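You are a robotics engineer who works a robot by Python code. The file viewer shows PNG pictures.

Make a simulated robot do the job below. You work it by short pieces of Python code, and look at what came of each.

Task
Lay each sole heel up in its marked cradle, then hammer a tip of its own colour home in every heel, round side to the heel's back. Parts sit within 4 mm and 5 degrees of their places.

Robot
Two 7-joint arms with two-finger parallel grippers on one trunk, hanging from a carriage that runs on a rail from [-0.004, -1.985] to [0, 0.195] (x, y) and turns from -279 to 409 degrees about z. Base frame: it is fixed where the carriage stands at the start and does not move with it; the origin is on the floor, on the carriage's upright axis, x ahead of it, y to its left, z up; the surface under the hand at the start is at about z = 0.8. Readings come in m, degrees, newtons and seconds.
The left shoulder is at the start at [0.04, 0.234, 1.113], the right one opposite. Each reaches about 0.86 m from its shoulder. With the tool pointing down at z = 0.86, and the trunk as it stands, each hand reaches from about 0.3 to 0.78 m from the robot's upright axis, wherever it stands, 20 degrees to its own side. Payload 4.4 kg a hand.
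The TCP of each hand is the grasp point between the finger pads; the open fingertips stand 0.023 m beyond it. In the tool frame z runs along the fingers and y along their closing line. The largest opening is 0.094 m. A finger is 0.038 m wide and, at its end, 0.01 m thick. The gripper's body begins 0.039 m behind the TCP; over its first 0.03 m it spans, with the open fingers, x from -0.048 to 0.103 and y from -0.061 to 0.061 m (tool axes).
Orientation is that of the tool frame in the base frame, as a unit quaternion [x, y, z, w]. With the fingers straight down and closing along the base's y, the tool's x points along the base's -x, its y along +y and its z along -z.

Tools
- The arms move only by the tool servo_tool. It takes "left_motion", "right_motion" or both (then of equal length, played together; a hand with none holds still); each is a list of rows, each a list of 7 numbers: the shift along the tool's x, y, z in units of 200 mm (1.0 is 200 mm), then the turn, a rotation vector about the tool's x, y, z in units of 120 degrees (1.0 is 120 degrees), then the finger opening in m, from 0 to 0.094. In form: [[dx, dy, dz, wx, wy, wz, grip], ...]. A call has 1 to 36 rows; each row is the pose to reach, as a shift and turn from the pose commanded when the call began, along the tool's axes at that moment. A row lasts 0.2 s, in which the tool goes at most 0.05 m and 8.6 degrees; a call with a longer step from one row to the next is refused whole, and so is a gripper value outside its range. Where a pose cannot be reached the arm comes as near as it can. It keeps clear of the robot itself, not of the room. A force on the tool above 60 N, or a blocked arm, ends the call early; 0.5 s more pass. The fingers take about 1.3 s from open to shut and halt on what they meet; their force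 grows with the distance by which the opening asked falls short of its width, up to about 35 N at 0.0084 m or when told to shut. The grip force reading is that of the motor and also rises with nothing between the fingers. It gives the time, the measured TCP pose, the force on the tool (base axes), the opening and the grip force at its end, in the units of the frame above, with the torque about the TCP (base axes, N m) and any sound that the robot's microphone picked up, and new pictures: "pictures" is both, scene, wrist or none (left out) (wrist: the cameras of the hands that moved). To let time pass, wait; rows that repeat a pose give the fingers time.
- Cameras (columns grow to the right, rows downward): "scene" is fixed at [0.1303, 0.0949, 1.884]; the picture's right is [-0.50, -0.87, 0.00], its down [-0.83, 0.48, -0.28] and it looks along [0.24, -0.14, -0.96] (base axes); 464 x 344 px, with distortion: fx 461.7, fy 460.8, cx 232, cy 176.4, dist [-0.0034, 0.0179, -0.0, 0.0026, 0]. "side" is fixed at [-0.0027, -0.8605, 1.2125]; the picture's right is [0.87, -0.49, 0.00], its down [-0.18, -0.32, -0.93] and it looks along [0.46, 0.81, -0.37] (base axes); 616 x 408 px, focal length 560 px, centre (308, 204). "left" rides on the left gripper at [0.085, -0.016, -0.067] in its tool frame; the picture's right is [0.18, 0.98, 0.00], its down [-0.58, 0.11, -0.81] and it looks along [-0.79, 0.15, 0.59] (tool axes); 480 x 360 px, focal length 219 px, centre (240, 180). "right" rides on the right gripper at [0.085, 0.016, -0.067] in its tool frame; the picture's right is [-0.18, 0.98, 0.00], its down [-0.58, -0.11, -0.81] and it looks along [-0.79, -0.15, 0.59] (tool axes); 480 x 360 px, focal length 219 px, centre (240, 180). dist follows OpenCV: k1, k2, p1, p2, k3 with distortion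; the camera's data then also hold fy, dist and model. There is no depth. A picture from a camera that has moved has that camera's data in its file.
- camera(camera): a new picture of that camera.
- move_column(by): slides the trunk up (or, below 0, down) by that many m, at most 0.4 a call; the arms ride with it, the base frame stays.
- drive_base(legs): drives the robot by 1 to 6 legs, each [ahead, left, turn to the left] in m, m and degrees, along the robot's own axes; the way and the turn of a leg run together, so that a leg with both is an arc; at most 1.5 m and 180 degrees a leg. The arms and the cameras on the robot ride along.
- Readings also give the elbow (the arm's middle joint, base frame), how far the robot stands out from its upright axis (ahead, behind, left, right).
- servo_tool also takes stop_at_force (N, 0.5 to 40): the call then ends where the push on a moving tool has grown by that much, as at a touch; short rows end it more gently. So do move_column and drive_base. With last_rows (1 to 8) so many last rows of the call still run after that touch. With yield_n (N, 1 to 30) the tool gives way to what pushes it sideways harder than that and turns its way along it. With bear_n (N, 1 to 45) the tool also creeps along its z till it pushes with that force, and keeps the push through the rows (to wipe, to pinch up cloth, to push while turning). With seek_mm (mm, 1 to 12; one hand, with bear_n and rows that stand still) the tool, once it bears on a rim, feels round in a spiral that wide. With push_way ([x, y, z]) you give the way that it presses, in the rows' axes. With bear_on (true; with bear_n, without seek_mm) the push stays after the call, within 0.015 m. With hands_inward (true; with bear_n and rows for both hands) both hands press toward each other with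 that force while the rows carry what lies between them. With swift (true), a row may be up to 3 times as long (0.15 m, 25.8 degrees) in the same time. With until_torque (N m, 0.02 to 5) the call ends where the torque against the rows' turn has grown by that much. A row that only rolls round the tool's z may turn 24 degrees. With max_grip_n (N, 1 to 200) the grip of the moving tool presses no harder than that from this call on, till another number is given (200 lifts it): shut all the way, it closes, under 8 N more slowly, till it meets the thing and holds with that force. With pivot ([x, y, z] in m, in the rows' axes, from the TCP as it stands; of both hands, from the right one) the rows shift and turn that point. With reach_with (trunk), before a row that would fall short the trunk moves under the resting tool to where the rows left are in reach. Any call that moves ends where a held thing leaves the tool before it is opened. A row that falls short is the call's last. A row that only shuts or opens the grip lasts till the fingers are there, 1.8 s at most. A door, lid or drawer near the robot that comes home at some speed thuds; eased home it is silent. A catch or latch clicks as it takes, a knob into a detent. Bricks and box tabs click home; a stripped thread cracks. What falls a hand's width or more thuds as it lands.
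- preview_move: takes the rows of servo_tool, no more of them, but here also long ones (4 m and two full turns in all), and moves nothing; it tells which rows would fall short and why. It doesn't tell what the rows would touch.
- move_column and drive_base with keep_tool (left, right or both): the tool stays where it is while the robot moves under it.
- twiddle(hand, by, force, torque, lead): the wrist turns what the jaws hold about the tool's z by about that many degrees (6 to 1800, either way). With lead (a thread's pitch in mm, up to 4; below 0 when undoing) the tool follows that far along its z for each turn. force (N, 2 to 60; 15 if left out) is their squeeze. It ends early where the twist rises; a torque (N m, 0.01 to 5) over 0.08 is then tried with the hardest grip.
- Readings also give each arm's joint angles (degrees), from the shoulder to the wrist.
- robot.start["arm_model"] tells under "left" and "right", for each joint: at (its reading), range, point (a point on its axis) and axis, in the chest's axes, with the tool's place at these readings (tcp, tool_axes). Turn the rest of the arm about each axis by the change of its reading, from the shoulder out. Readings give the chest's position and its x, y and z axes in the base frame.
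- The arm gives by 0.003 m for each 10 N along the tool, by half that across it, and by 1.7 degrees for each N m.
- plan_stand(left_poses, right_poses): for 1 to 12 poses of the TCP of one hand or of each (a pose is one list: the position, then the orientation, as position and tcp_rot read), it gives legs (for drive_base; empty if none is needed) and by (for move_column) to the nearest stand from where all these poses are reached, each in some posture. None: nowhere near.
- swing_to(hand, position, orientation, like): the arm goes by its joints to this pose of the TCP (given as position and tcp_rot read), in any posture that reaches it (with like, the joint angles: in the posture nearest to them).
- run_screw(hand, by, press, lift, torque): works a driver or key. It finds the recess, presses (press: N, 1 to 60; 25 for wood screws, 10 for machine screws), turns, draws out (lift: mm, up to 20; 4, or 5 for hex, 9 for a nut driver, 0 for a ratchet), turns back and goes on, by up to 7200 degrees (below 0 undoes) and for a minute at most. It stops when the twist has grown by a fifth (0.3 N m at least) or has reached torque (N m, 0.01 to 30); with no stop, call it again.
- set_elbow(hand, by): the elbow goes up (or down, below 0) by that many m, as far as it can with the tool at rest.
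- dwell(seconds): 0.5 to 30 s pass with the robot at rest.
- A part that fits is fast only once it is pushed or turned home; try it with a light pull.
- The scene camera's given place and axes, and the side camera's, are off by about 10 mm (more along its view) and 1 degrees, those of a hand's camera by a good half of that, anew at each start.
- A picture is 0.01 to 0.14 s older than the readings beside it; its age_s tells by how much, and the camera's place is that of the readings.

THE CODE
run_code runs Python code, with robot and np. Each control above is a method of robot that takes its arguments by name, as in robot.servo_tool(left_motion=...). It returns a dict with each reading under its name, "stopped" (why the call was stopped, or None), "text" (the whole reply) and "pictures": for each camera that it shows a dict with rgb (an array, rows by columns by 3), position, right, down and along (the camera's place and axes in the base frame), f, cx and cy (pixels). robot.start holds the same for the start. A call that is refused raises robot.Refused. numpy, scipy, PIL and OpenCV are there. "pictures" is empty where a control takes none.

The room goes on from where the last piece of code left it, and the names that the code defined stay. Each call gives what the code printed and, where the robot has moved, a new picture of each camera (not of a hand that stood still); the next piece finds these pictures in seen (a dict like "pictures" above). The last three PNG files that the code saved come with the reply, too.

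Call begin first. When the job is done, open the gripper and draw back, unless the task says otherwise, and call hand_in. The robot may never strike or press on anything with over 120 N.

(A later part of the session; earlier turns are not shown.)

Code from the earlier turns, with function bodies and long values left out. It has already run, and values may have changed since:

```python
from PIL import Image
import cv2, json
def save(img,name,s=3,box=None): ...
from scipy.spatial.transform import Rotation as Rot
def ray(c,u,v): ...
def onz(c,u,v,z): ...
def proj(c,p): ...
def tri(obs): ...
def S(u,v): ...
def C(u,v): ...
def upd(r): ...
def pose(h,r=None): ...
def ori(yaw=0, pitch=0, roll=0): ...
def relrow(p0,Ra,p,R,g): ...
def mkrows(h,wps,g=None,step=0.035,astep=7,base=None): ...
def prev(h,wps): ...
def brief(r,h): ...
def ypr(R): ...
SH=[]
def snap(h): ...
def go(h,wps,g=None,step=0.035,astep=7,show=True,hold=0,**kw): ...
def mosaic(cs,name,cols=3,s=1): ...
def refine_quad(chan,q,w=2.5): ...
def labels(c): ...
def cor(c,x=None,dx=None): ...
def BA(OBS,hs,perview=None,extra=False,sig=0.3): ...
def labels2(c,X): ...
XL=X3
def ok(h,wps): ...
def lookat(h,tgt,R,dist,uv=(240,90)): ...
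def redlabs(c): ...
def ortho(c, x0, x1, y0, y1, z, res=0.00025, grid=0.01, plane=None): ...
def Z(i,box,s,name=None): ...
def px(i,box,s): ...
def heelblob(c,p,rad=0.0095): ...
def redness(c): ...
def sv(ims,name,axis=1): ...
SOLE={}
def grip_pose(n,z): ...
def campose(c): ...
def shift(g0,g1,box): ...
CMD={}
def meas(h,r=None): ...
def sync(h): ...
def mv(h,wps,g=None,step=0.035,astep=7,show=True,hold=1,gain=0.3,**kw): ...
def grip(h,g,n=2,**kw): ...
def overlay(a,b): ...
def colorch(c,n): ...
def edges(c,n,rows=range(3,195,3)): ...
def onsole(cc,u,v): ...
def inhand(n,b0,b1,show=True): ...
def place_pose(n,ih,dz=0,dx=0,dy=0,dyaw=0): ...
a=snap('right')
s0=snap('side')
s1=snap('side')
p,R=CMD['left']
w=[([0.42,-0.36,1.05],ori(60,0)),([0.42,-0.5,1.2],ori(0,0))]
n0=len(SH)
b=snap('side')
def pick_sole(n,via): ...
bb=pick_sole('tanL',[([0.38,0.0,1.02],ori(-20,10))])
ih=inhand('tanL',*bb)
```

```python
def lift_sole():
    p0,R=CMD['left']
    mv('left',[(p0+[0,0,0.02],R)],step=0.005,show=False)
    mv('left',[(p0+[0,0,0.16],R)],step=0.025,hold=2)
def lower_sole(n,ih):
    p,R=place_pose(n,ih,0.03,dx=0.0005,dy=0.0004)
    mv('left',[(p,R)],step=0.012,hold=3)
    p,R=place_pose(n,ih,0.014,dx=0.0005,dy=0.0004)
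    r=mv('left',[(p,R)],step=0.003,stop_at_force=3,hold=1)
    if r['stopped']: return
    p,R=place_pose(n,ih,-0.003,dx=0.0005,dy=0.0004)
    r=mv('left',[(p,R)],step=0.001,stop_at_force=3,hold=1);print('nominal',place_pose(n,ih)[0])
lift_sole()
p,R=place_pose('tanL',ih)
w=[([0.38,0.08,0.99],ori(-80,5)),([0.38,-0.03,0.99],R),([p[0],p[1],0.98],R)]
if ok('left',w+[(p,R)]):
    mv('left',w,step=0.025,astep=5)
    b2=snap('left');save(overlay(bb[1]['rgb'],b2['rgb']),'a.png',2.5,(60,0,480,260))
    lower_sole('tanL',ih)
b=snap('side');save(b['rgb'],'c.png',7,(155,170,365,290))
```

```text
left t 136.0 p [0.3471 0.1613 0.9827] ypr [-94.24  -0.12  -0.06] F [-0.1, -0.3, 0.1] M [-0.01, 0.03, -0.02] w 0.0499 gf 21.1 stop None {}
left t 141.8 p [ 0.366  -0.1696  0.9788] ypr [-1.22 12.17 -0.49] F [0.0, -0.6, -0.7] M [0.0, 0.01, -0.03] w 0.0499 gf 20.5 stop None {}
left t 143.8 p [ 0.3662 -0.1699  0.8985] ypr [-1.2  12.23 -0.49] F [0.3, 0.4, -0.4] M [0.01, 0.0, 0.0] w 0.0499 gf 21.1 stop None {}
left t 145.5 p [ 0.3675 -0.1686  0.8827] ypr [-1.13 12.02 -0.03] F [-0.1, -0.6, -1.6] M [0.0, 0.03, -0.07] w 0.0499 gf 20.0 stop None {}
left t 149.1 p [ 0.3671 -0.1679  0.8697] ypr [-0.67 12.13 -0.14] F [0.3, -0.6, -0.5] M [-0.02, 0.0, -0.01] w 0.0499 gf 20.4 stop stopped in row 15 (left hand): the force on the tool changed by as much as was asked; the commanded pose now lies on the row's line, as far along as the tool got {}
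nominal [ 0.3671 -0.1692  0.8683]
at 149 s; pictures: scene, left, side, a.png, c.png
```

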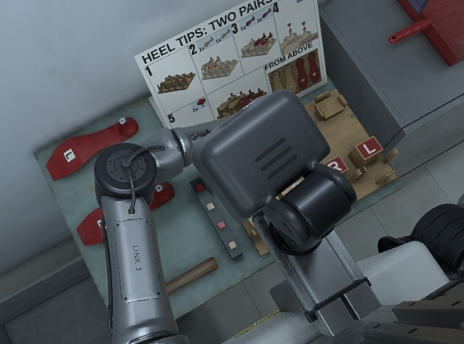

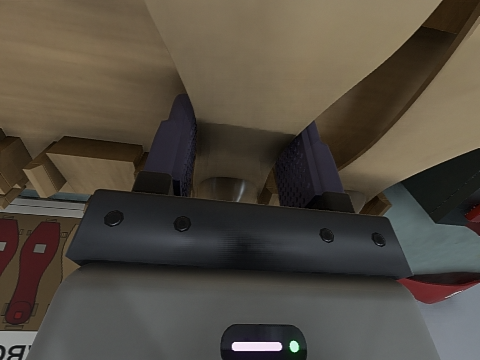

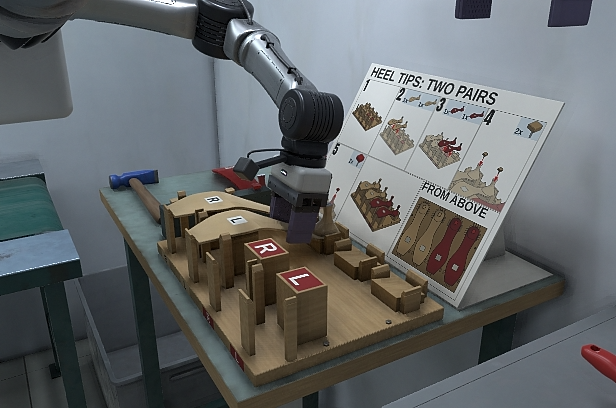

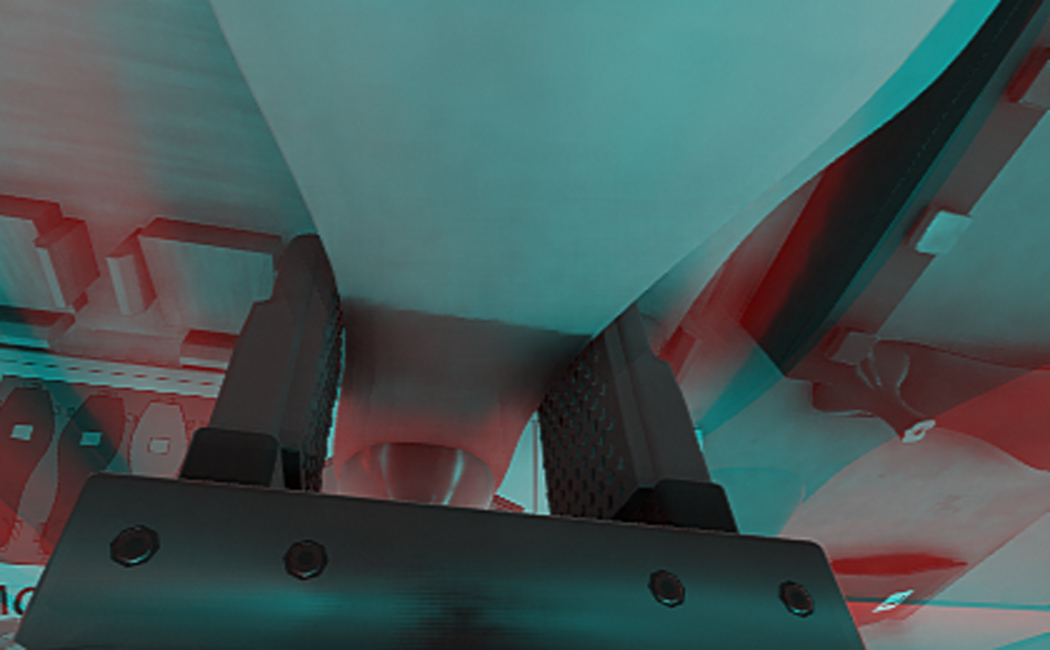

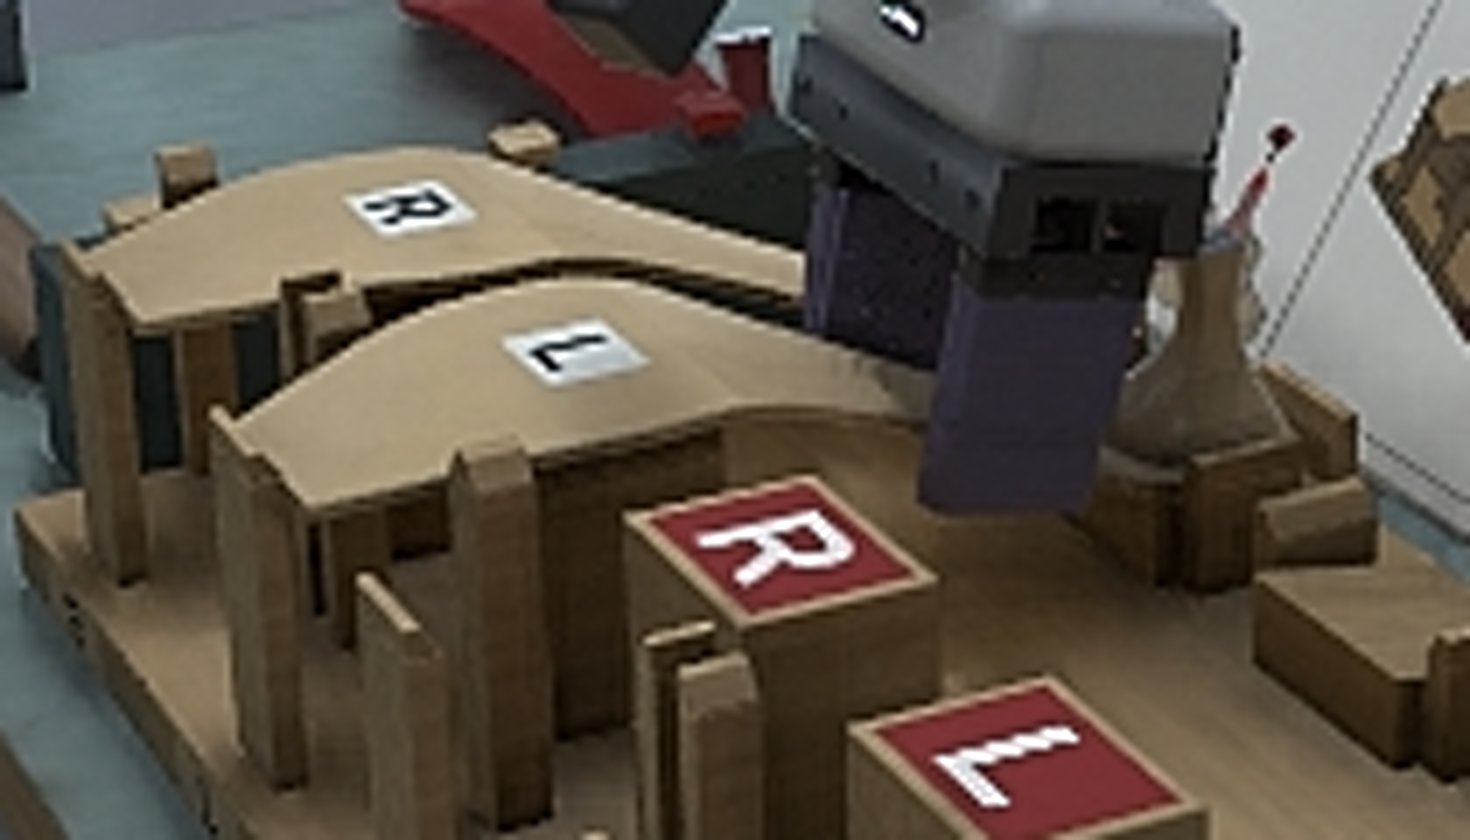

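```python
def release_sole():
    s0=snap('side');grip('left',0.066,n=2);s1=snap('side')
    p,R=CMD['left'];mv('left',[(p+R.apply([0,0,-0.09]),R)],step=0.015)
    return overlay(s0['rgb'],s1['rgb'])
ov=release_sole();save(ov,'b.png',6,(155,170,365,290))
mv('left',[([0.40,0.0,1.02],ori(-30,5)),([0.44,0.165,1.0],ori(-88,0))])
w=[([0.45,-0.45,1.2],ori(-100,-20))]
if ok('right',w): mv('right',w,hold=2)
a=snap('right');Image.fromarray(cv2.resize(a['rgb'][::-1,::-1],None,fx=2,fy=2)).save('a.png')
```

```text
left t 150.0 p [ 0.3664 -0.1686  0.8708] ypr [-0.68 12.29 -0.07] F [0.0, 0.1, -0.2] M [-0.03, -0.03, -0.04] w 0.0659 gf 0.1 stop None
left t 151.6 p [ 0.3864 -0.1679  0.9586] ypr [-0.74 12.15 -0.11] F [0.5, 0.1, -0.8] M [0.0, 0.0, 0.03] w 0.0659 gf 0.1 stop None {}
left t 155.3 p [0.4399 0.1641 0.9998] ypr [-88.06  -0.09   0.2 ] F [0.0, 1.3, 0.3] M [-0.01, 0.0, 0.01] w 0.0659 gf 0.1 stop None {}
right t 158.9 p [ 0.4493 -0.4504  1.1998] ypr [-99.87 -20.06   0.03] F [0.0, 0.2, 0.0] M [0.0, 0.04, 0.01] w 0.0941 gf 0.0 stop None {}
at 159 s; pictures: scene, right, left, side, b.png, a.png
```

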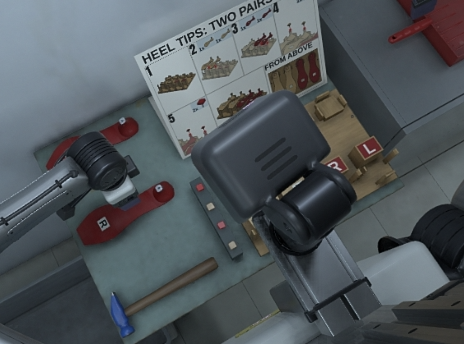

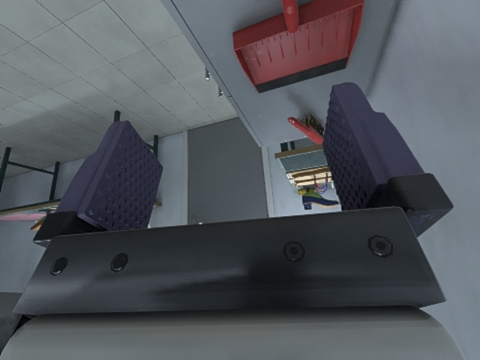

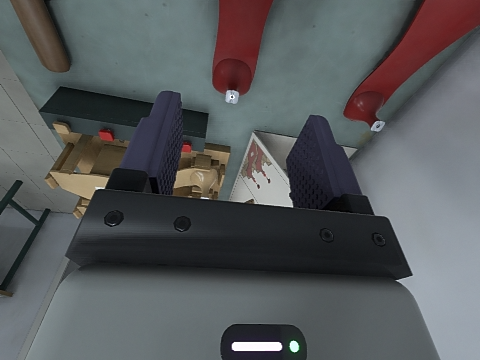

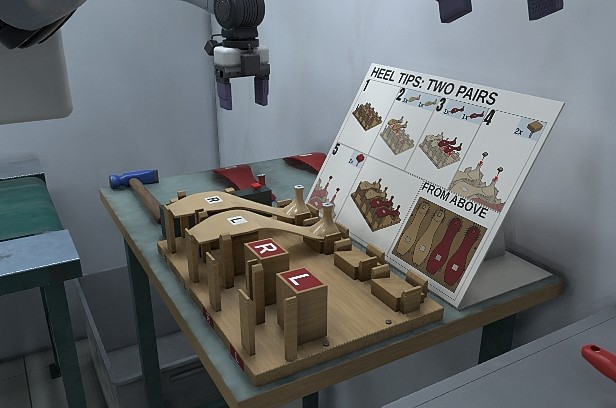

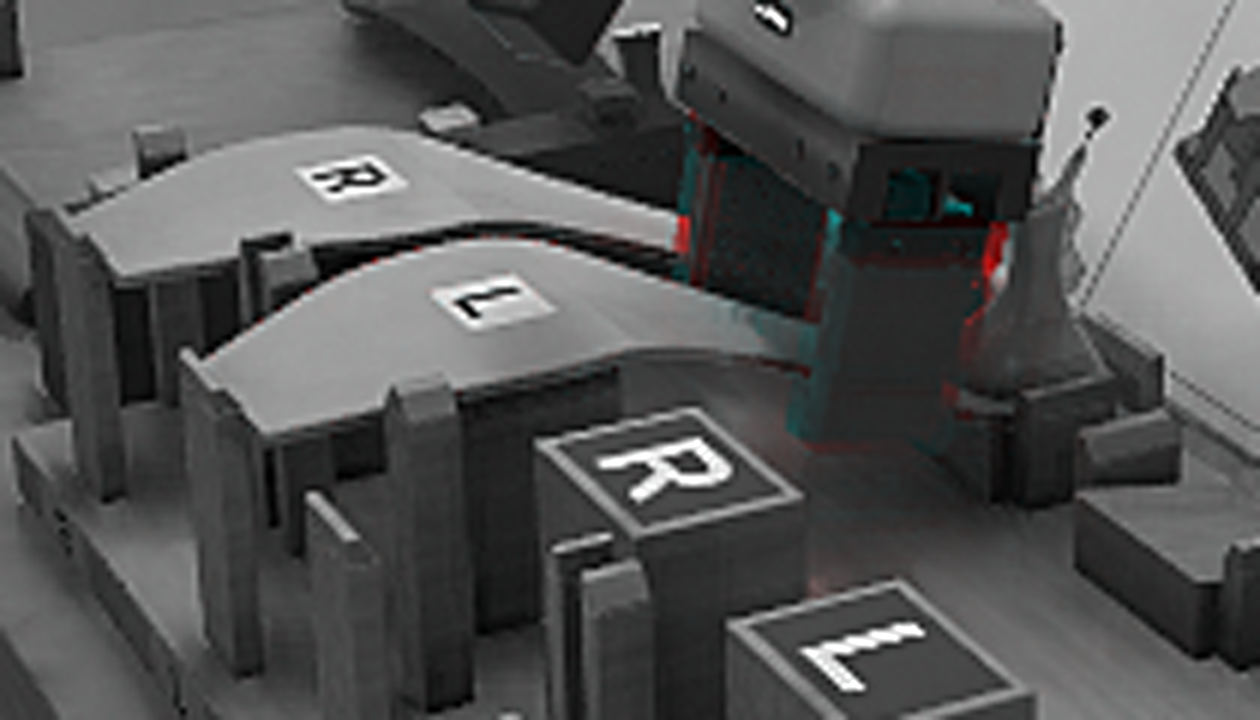

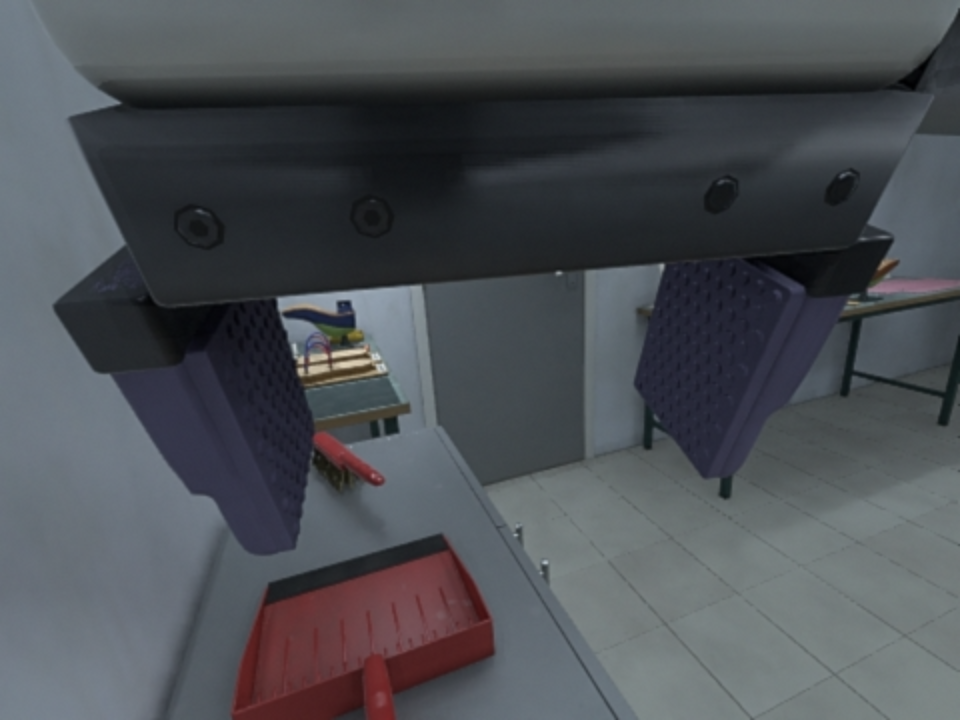

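```python
mv('right',[([0.45,-0.42,1.22],ori(0,0))])
r=upd(robot.drive_base(legs=[[0,-0.2,0]]));print(r['text'])
sync('left');sync('right')
v=([0.50,0.22,0.98],ori(-90,20))
if ok('left',[([0.44,0.12,1.0],ori(-90,5)),v]): mv('left',[([0.44,0.12,1.0],ori(-90,5)),v],g=0.094,hold=3)
c=snap('left');o=labels2(c,XL)
for i,n,x in o: print(n,(onz(cor(c),*x,XL[n][2])-XL[n])*1000)
```

```text
right t 162.5 p [ 0.4486 -0.4197  1.2202] ypr [ 0.33 -0.04  0.16] F [0.1, 0.1, 0.0] M [-0.01, 0.01, 0.0] w 0.0941 gf 0.1 stop None {}
time: 164.5
left_position: [0.44, -0.0359, 1.001]
left_tcp_rot: [0.695, 0.719, 0.001, 0.001]
left_ft_force: [0.1, 0.7, 0.5]
left_moment: [0.02, -0.02, 0.0]
left_grip_width: 0.0659
left_grip_force: 0.0
left_joint angles: [95.7, 42.6, -106.1, 119.5, 87.5, -77.1, -11.4]
left_elbow: [0.3356, 0.2684, 1.2376]
right_position: [0.449, -0.6193, 1.2206]
right_tcp_rot: [-0.002, 1.0, 0.0, 0.001]
right_ft_force: [0.1, 0.1, 0.3]
right_moment: [0.0, -0.02, 0.0]
right_grip_width: 0.0941
right_grip_force: 0.0
right_joint angles: [128.6, 69.4, -110.5, 104.5, 106.8, -102.0, 34.2]
right_elbow: [0.1743, -0.7764, 1.3064]
trunk travel left (down, up): [-0.351, 0.419]
robot x, y, heading: [0.0043, -0.198, -0.0]
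stands out: [0.503, 0.094, 0.539, 0.65]
chest position: [0.0002, -0.2018, 1.2148]
chest axes: [[1.0, -0.0002, 0.0], [0.0002, 1.0, -0.0004], [0.0, 0.0004, 1.0]]
left t 167.3 p [0.5007 0.2203 0.9809] ypr [-89.97  19.9   -0.3 ] F [-0.4, 0.1, -0.2] M [0.01, -0.02, 0.0] w 0.094 gf 0.0 stop None {}
lab1_0 [ 0.3025 -0.4128  0.    ]
lab1_1 [ 0.324 -0.47   0.   ]
lab1_3 [ 0.0593 -0.415   0.    ]
lab1_2 [ 0.3303 -0.3933  0.    ]
lab3_0 [ 1.033  -0.5117  0.    ]
lab3_1 [ 1.2513 -0.5734  0.    ]
lab3_3 [ 0.8858 -0.3983  0.    ]
lab3_2 [ 1.0273 -0.453   0.    ]
at 167 s; pictures: scene, right, left, side
```

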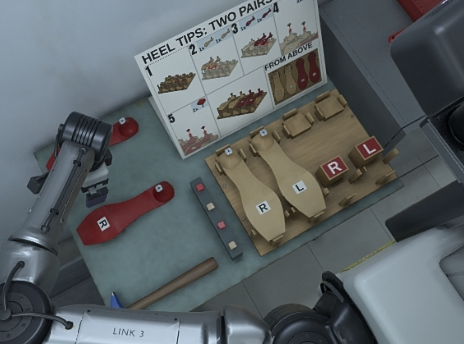

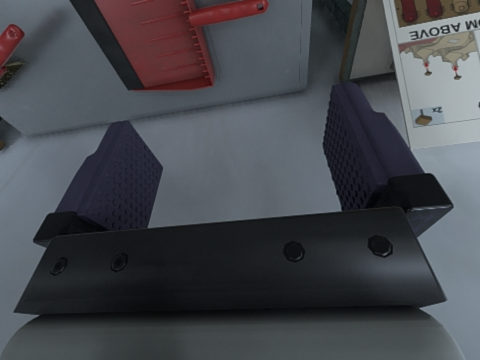

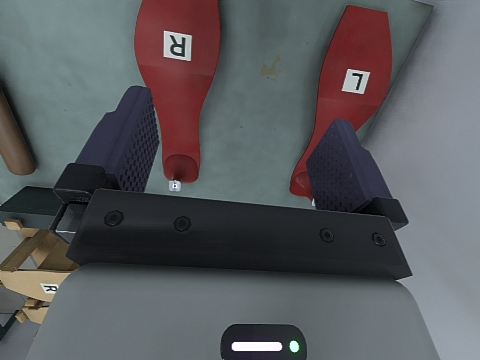

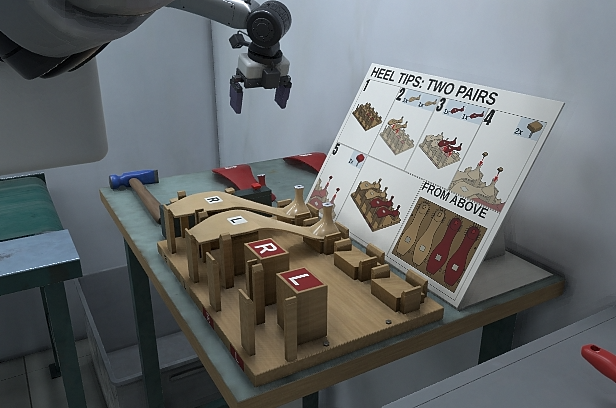

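```python
def grip_pose(n,z):
    s=SOLE[n];Rz=Rot.from_euler('z',s['yaw'],degrees=True)
    p=s['L']+Rz.apply([0.0905,-0.0007*s['sg'],0]);p[2]=z
    return p,ori(s['yaw']+1.2*s['sg'])
bb=pick_sole('redR',[])
ih=inhand('redR',*bb);print(ih[0],place_pose('redR',ih)[0],ypr(place_pose('redR',ih)[1]))
```

```text
left t 169.3 p [0.4416 0.1635 0.9   ] ypr [-87.48   0.03   0.03] F [0.6, -0.2, -0.2] M [0.0, 0.04, -0.02] w 0.0674 gf 0.0 stop None {}
left t 170.9 p [0.4419 0.1632 0.8358] ypr [-87.42   0.13   0.06] F [0.1, 0.0, -0.3] M [-0.01, 0.0, 0.0] w 0.0674 gf 0.1 stop None {}
left t 172.7 p [0.4424 0.1623 0.8229] ypr [-87.38   0.15   0.04] F [-0.7, 1.1, 0.1] M [0.0, -0.01, -0.02] w 0.0674 gf 0.1 stop None {}
left t 173.7 p [0.4419 0.1615 0.8238] ypr [-87.49   0.16   0.17] F [0.5, 0.2, -0.4] M [-0.05, 0.02, 0.0] w 0.06 gf 0.0 stop None
left t 175.3 p [0.4419 0.1615 0.8238] ypr [-87.49   0.     0.  ] F [0.8, -0.1, 0.7] M [-0.04, 0.0, 0.0] w 0.0498 gf 20.4 stop None
shift mm [0.785  0.1283 0.0607] deg [ 0.0352 -0.0112  0.0618] med res px 0.0906780344658868
[ 0.0907  0.003  -0.0031] [ 0.3677 -0.2643  0.8667] [ 1.06 12.3   0.19]
at 175 s; pictures: scene, left, side, a.png
```

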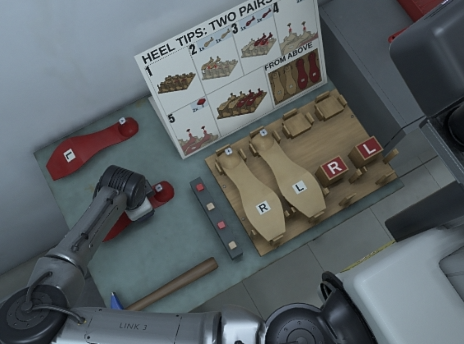

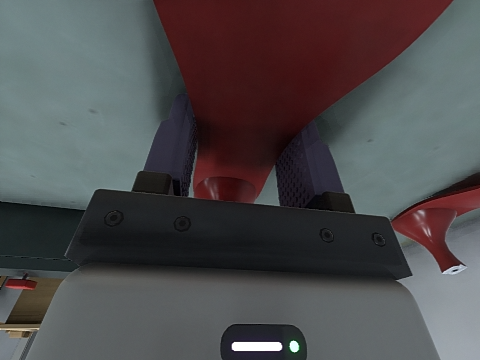

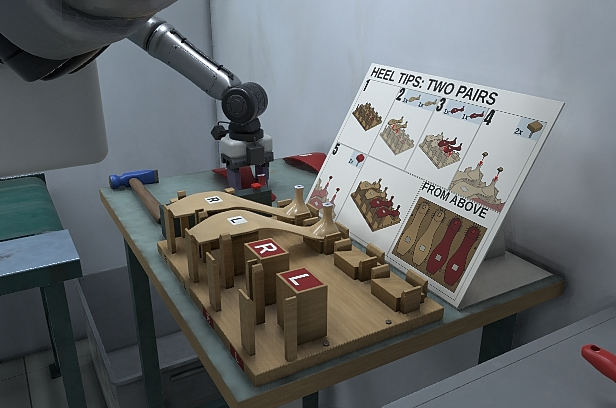

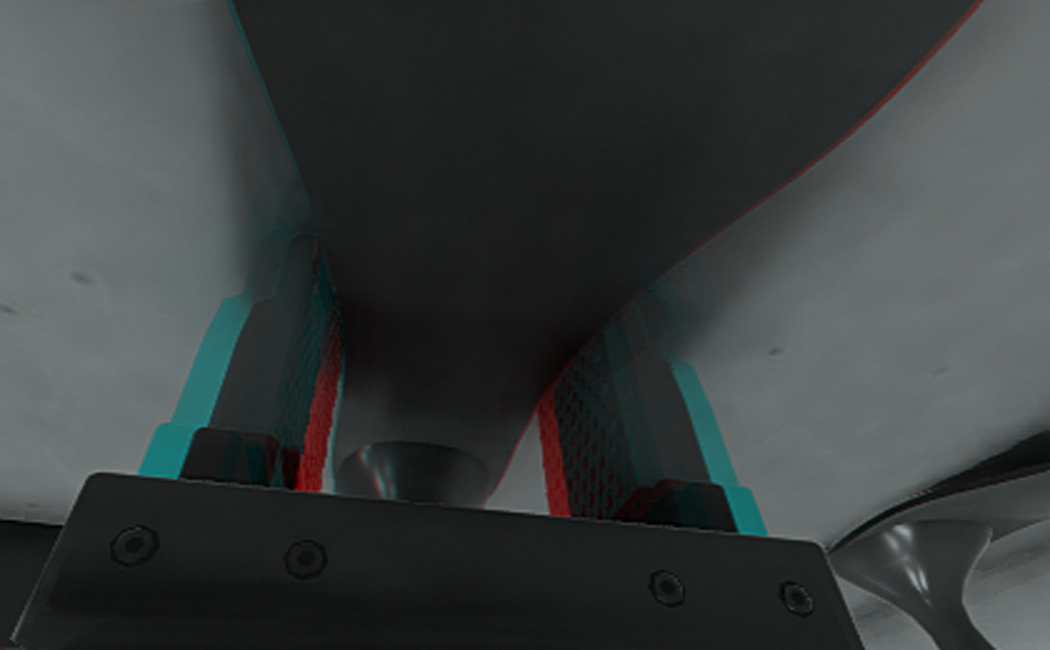

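```python
lift_sole()
p,R=place_pose('redR',ih)
w=[([0.39,0.08,0.99],ori(-80,5)),([0.38,-0.05,0.99],R),([p[0],p[1],0.98],R)]
if ok('left',w+[(p,R)]):
    mv('left',w,step=0.028,astep=5)
    b2=snap('left');save(overlay(bb[1]['rgb'],b2['rgb']),'a.png',2.5,(60,0,480,260))
    lower_sole('redR',ih)
b=snap('side');save(b['rgb'],'c.png',6,(165,190,405,330))
```

```text
left t 178.5 p [0.443  0.1628 0.9823] ypr [-87.41   0.06  -0.02] F [-0.5, -0.4, -1.8] M [-0.03, 0.0, -0.01] w 0.0498 gf 19.9 stop None {}
left t 184.8 p [ 0.3673 -0.2638  0.9819] ypr [ 1.24 12.38  0.16] F [-0.5, 0.3, -1.7] M [-0.02, -0.05, 0.04] w 0.0501 gf 19.3 stop None {}
left t 186.9 p [ 0.3693 -0.2662  0.897 ] ypr [ 1.19 12.46  0.12] F [0.0, -0.1, -1.0] M [0.01, 0.01, 0.0] w 0.0501 gf 20.1 stop None {}
left t 188.5 p [ 0.3699 -0.2643  0.8812] ypr [ 1.23 12.39  0.1 ] F [0.6, 0.6, -0.9] M [0.02, 0.0, 0.03] w 0.0501 gf 20.0 stop None {}
left t 190.1 p [ 0.3687 -0.2641  0.8785] ypr [ 1.18 12.34  0.09] F [-0.9, 0.2, 0.0] M [0.0, -0.06, -0.03] w 0.0501 gf 20.1 stop stopped in row 5 (left hand): the force on the tool changed by as much as was asked; the commanded pose now lies on the row's line, as far along as the tool got {}
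nominal [ 0.3677 -0.2643  0.8667]
at 190 s; pictures: scene, left, side, a.png, c.png
```

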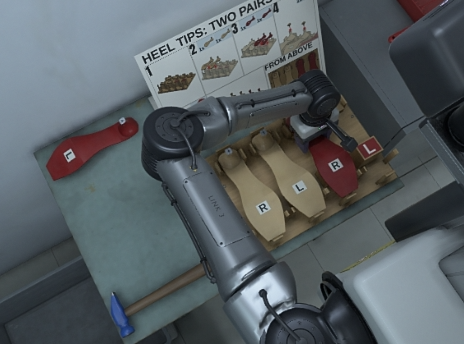

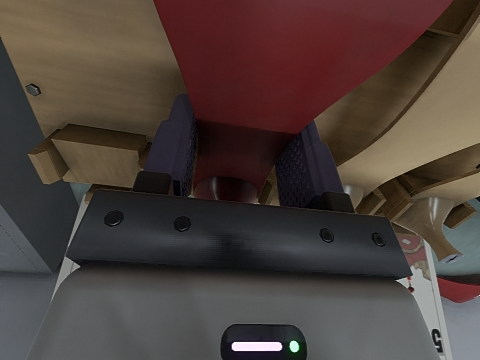

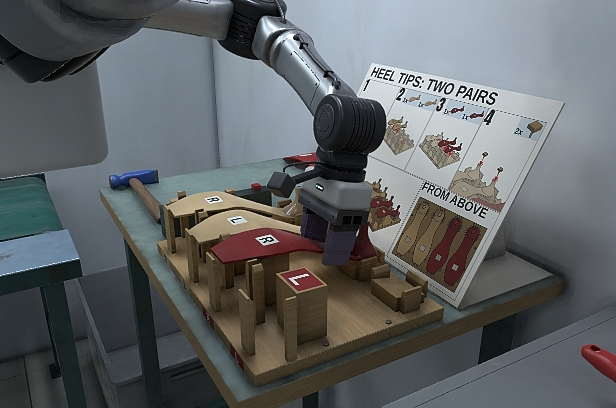

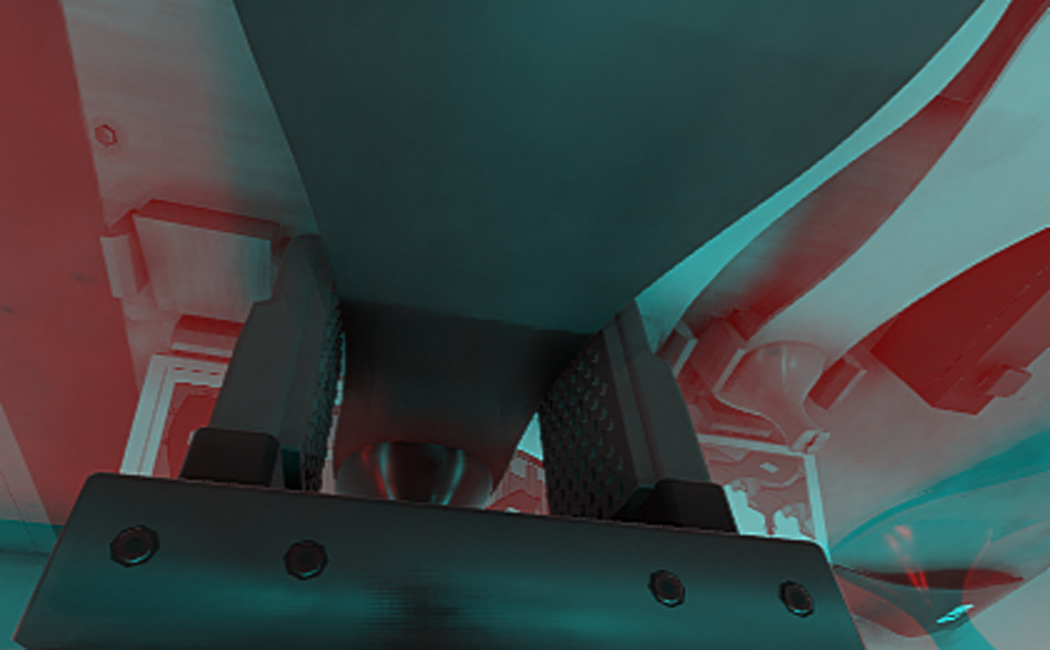

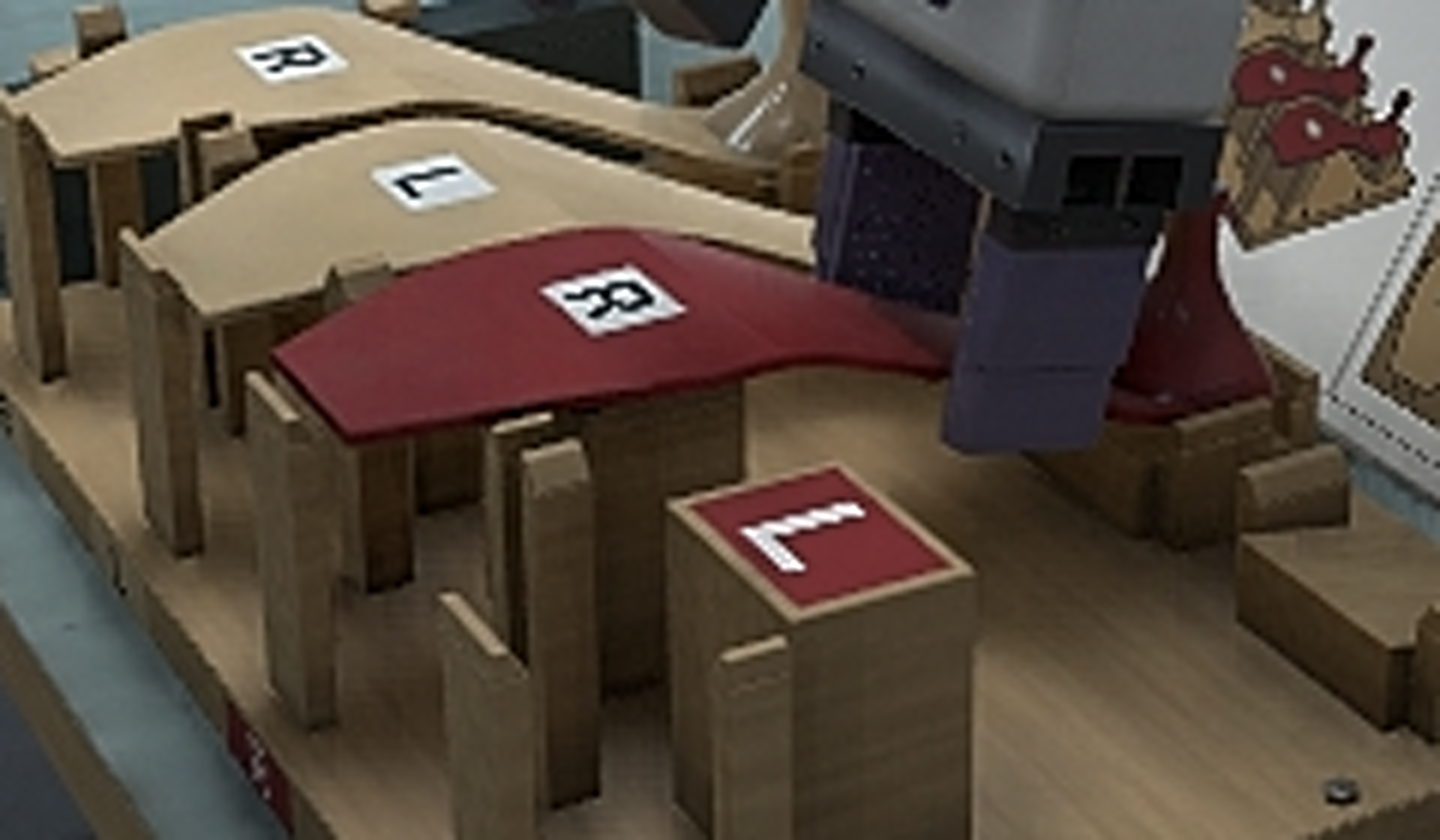

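```python
p,R=CMD['left']
r=mv('left',[(p+[0,0,-0.002],R)],step=0.0005,hold=4,gain=0)
r=upd(robot.dwell(seconds=1));brief(r,'left')
r=mv('left',[(p+[0,0,0.002],R)],step=0.002,hold=4,gain=0)
r=upd(robot.dwell(seconds=1));brief(r,'left')
c=snap('left');o=redlabs(c);print(o)
s=snap('scene');save(s['rgb'],'a.png',7,(220,100,400,250))
```

```text
left t 191.7 p [ 0.3692 -0.2641  0.8778] ypr [ 0.99 12.1  -0.06] F [-2.3, -1.0, 2.0] M [-0.05, -0.25, -0.12] w 0.0501 gf 20.3 stop None {}
left t 192.7 p [ 0.3691 -0.2623  0.8761] ypr [ 1.25 12.4   0.14] F [-1.7, -0.4, 0.1] M [-0.02, 0.01, 0.0] w 0.0501 gf 19.7 stop None
left t 194.0 p [ 0.3693 -0.2653  0.8803] ypr [ 1.22 12.39  0.15] F [0.9, -0.7, -0.3] M [0.0, -0.02, -0.01] w 0.0501 gf 19.7 stop None {}
left t 195.0 p [ 0.3696 -0.2642  0.8814] ypr [ 1.25 12.29  0.13] F [0.0, -0.9, -0.9] M [-0.01, 0.03, 0.01] w 0.0501 gf 19.7 stop None
[]
at 195 s; pictures: scene, side, a.png
```

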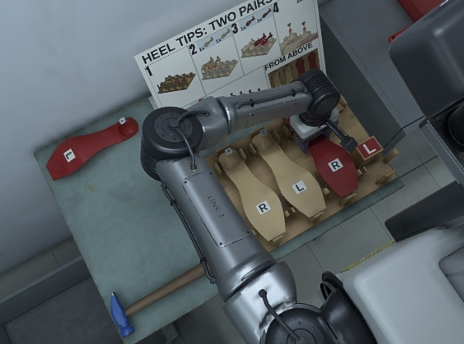

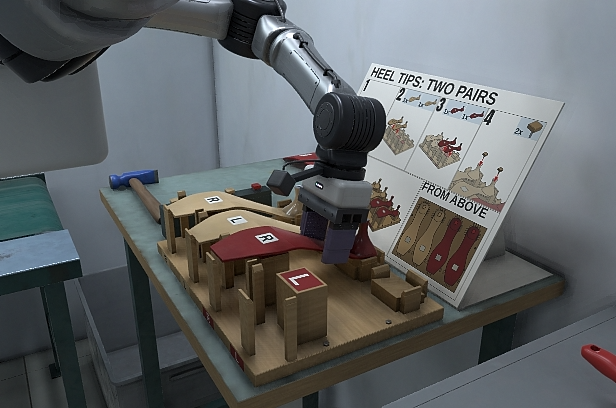

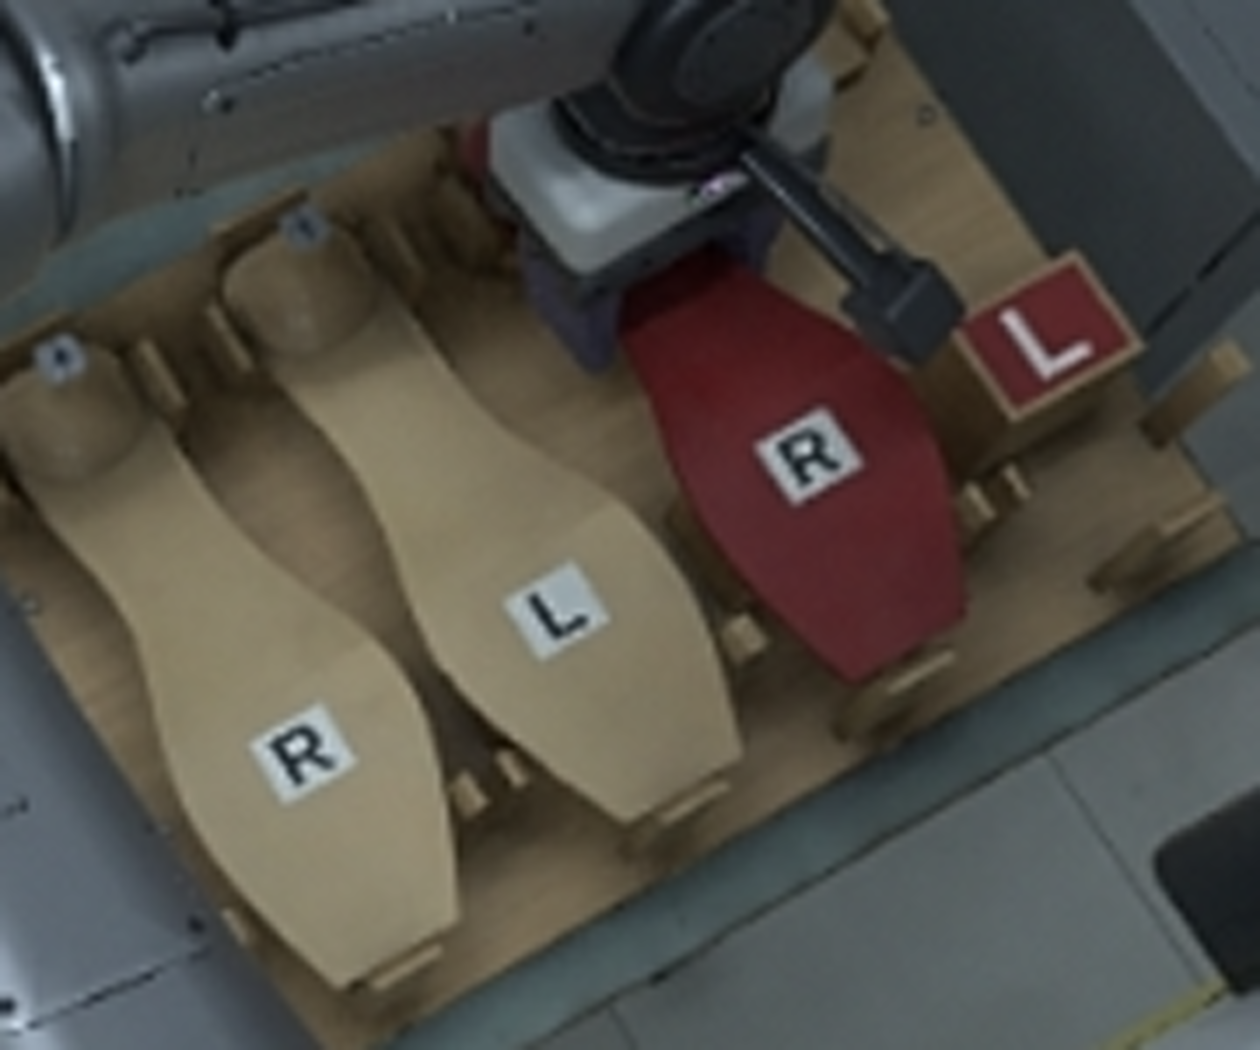

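```python
p,R=CMD['left'];p=p+[-0.002,-0.0005,0]
mv('left',[(p,R)],hold=2,gain=0)
r=mv('left',[([p[0],p[1],0.864],R)],step=0.001,stop_at_force=3,hold=1)
b=snap('side');save(b['rgb'],'c.png',6,(165,190,405,330))
```

```text
left t 195.7 p [ 0.3669 -0.2648  0.8795] ypr [ 1.28 12.36  0.17] F [-0.6, -0.1, -1.4] M [0.0, 0.01, 0.0] w 0.0501 gf 19.8 stop None {}
left t 198.8 p [ 0.3666 -0.2643  0.8711] ypr [ 1.31 12.25  0.11] F [-0.2, 0.1, 0.8] M [-0.04, -0.02, -0.02] w 0.0501 gf 19.5 stop stopped in row 13 (left hand): the force on the tool changed by as much as was asked; the commanded pose now lies on the row's line, as far along as the tool got {}
at 199 s; pictures: scene, left, side, c.png
```

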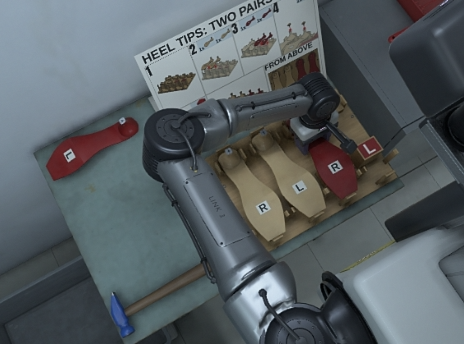

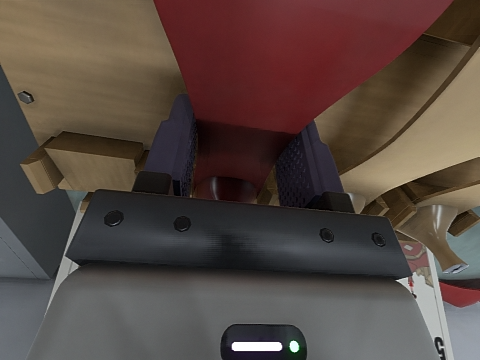

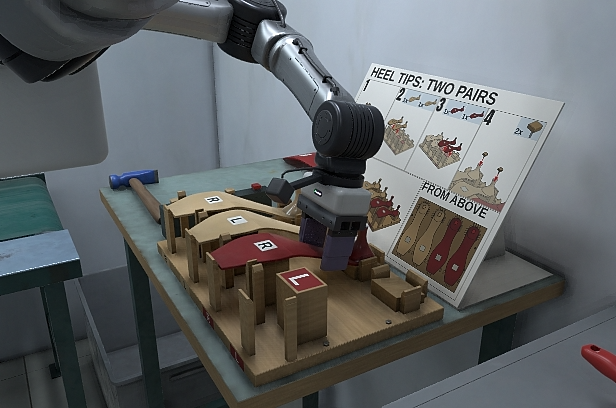

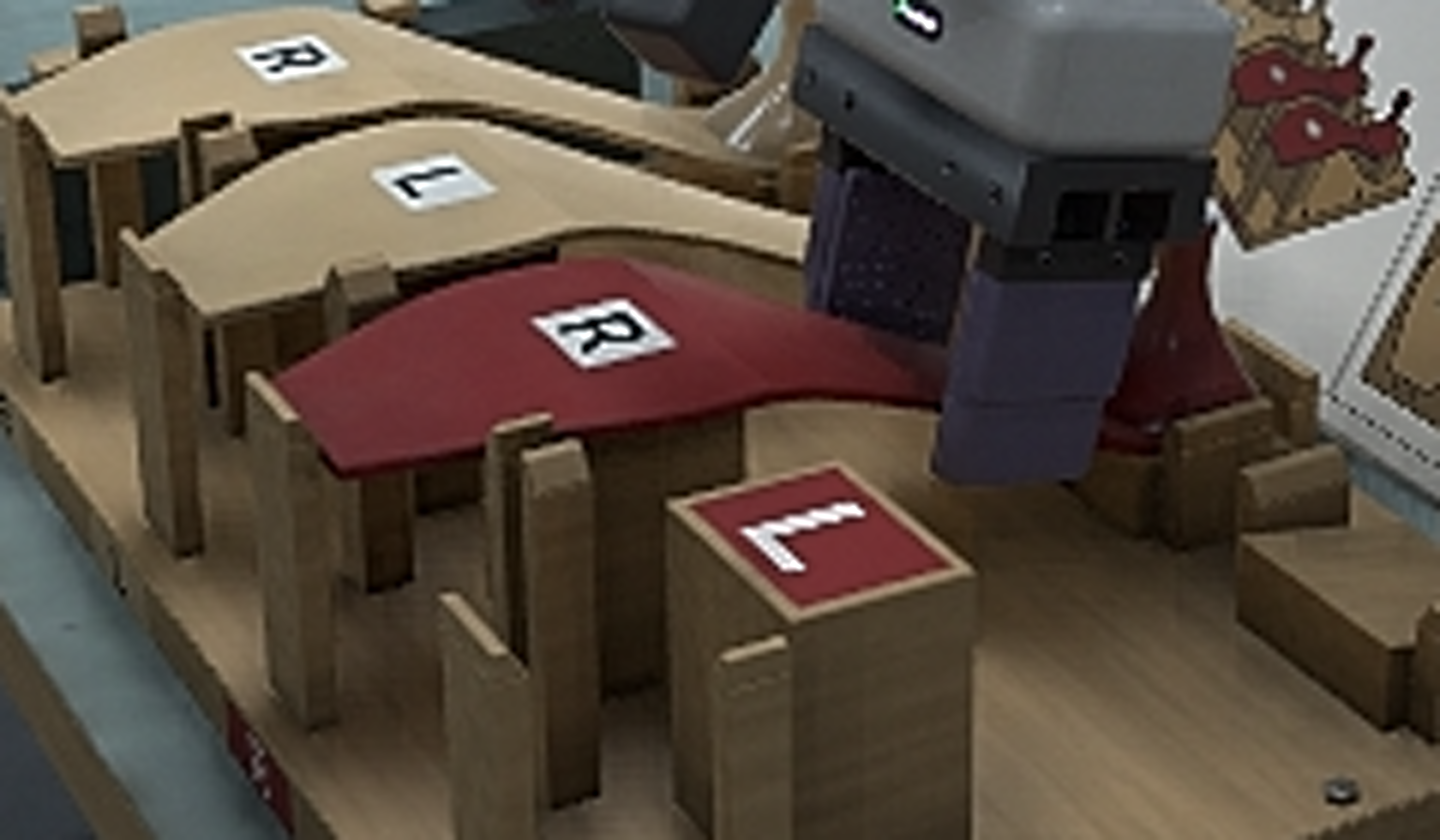

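```python
ov=release_sole()
s=snap('side');save(s['rgb'],'b.png',6,(165,190,405,330))
mv('left',[([0.40,-0.1,1.02],ori(-20,5)),([0.44,0.165,1.02],ori(-88,0))])
bb=pick_sole('redL',[])
ih=inhand('redL',*bb);print(ih[0],place_pose('redL',ih)[0],ypr(place_pose('redL',ih)[1]))
```

```text
left t 199.8 p [ 0.3656 -0.2641  0.8712] ypr [ 1.25 12.17  0.13] F [0.1, -0.2, 0.1] M [0.0, 0.0, 0.03] w 0.0659 gf 0.1 stop None
left t 201.5 p [ 0.3871 -0.2641  0.9583] ypr [ 1.24 12.31  0.14] F [0.0, 0.0, -0.4] M [0.01, 0.02, 0.04] w 0.0659 gf 0.1 stop None {}
left t 205.3 p [0.4406 0.1643 1.0201] ypr [-88.32   0.15  -0.06] F [0.4, -1.2, 0.1] M [0.01, 0.0, 0.0] w 0.0659 gf 0.0 stop None {}
left t 207.6 p [0.6394 0.1625 0.9002] ypr [-89.38  -0.08   0.38] F [0.5, 0.4, -0.1] M [0.02, 0.03, -0.03] w 0.0678 gf 0.0 stop None {}
left t 209.5 p [0.6373 0.1618 0.8355] ypr [-89.39  -0.1    0.29] F [0.2, -0.3, -0.3] M [-0.03, -0.01, -0.01] w 0.0678 gf 0.1 stop None {}
left t 211.3 p [0.6368 0.162  0.822 ] ypr [-89.25   0.21  -0.13] F [-0.5, -1.0, -0.3] M [0.03, 0.05, 0.01] w 0.0678 gf 0.1 stop None {}
left t 212.3 p [0.6361 0.1618 0.8231] ypr [-89.19   0.16  -0.16] F [-0.8, 0.5, 0.0] M [0.02, -0.01, 0.02] w 0.0601 gf 0.0 stop None
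left t 213.9 p [0.6361 0.1618 0.8231] ypr [-89.35   0.08  -0.08] F [-0.1, 0.2, -0.3] M [-0.04, 0.0, 0.0] w 0.0498 gf 20.8 stop None
shift mm [ 0.5627 -0.1241 -0.0432] deg [-0.0137 -0.0118 -0.0922] med res px 0.1439553555444556
[ 0.0903 -0.0026 -0.0036] [ 0.3671 -0.3563  0.866 ] [-1.14 12.46 -0.37]
at 214 s; pictures: scene, left, side, b.png, a.png
```

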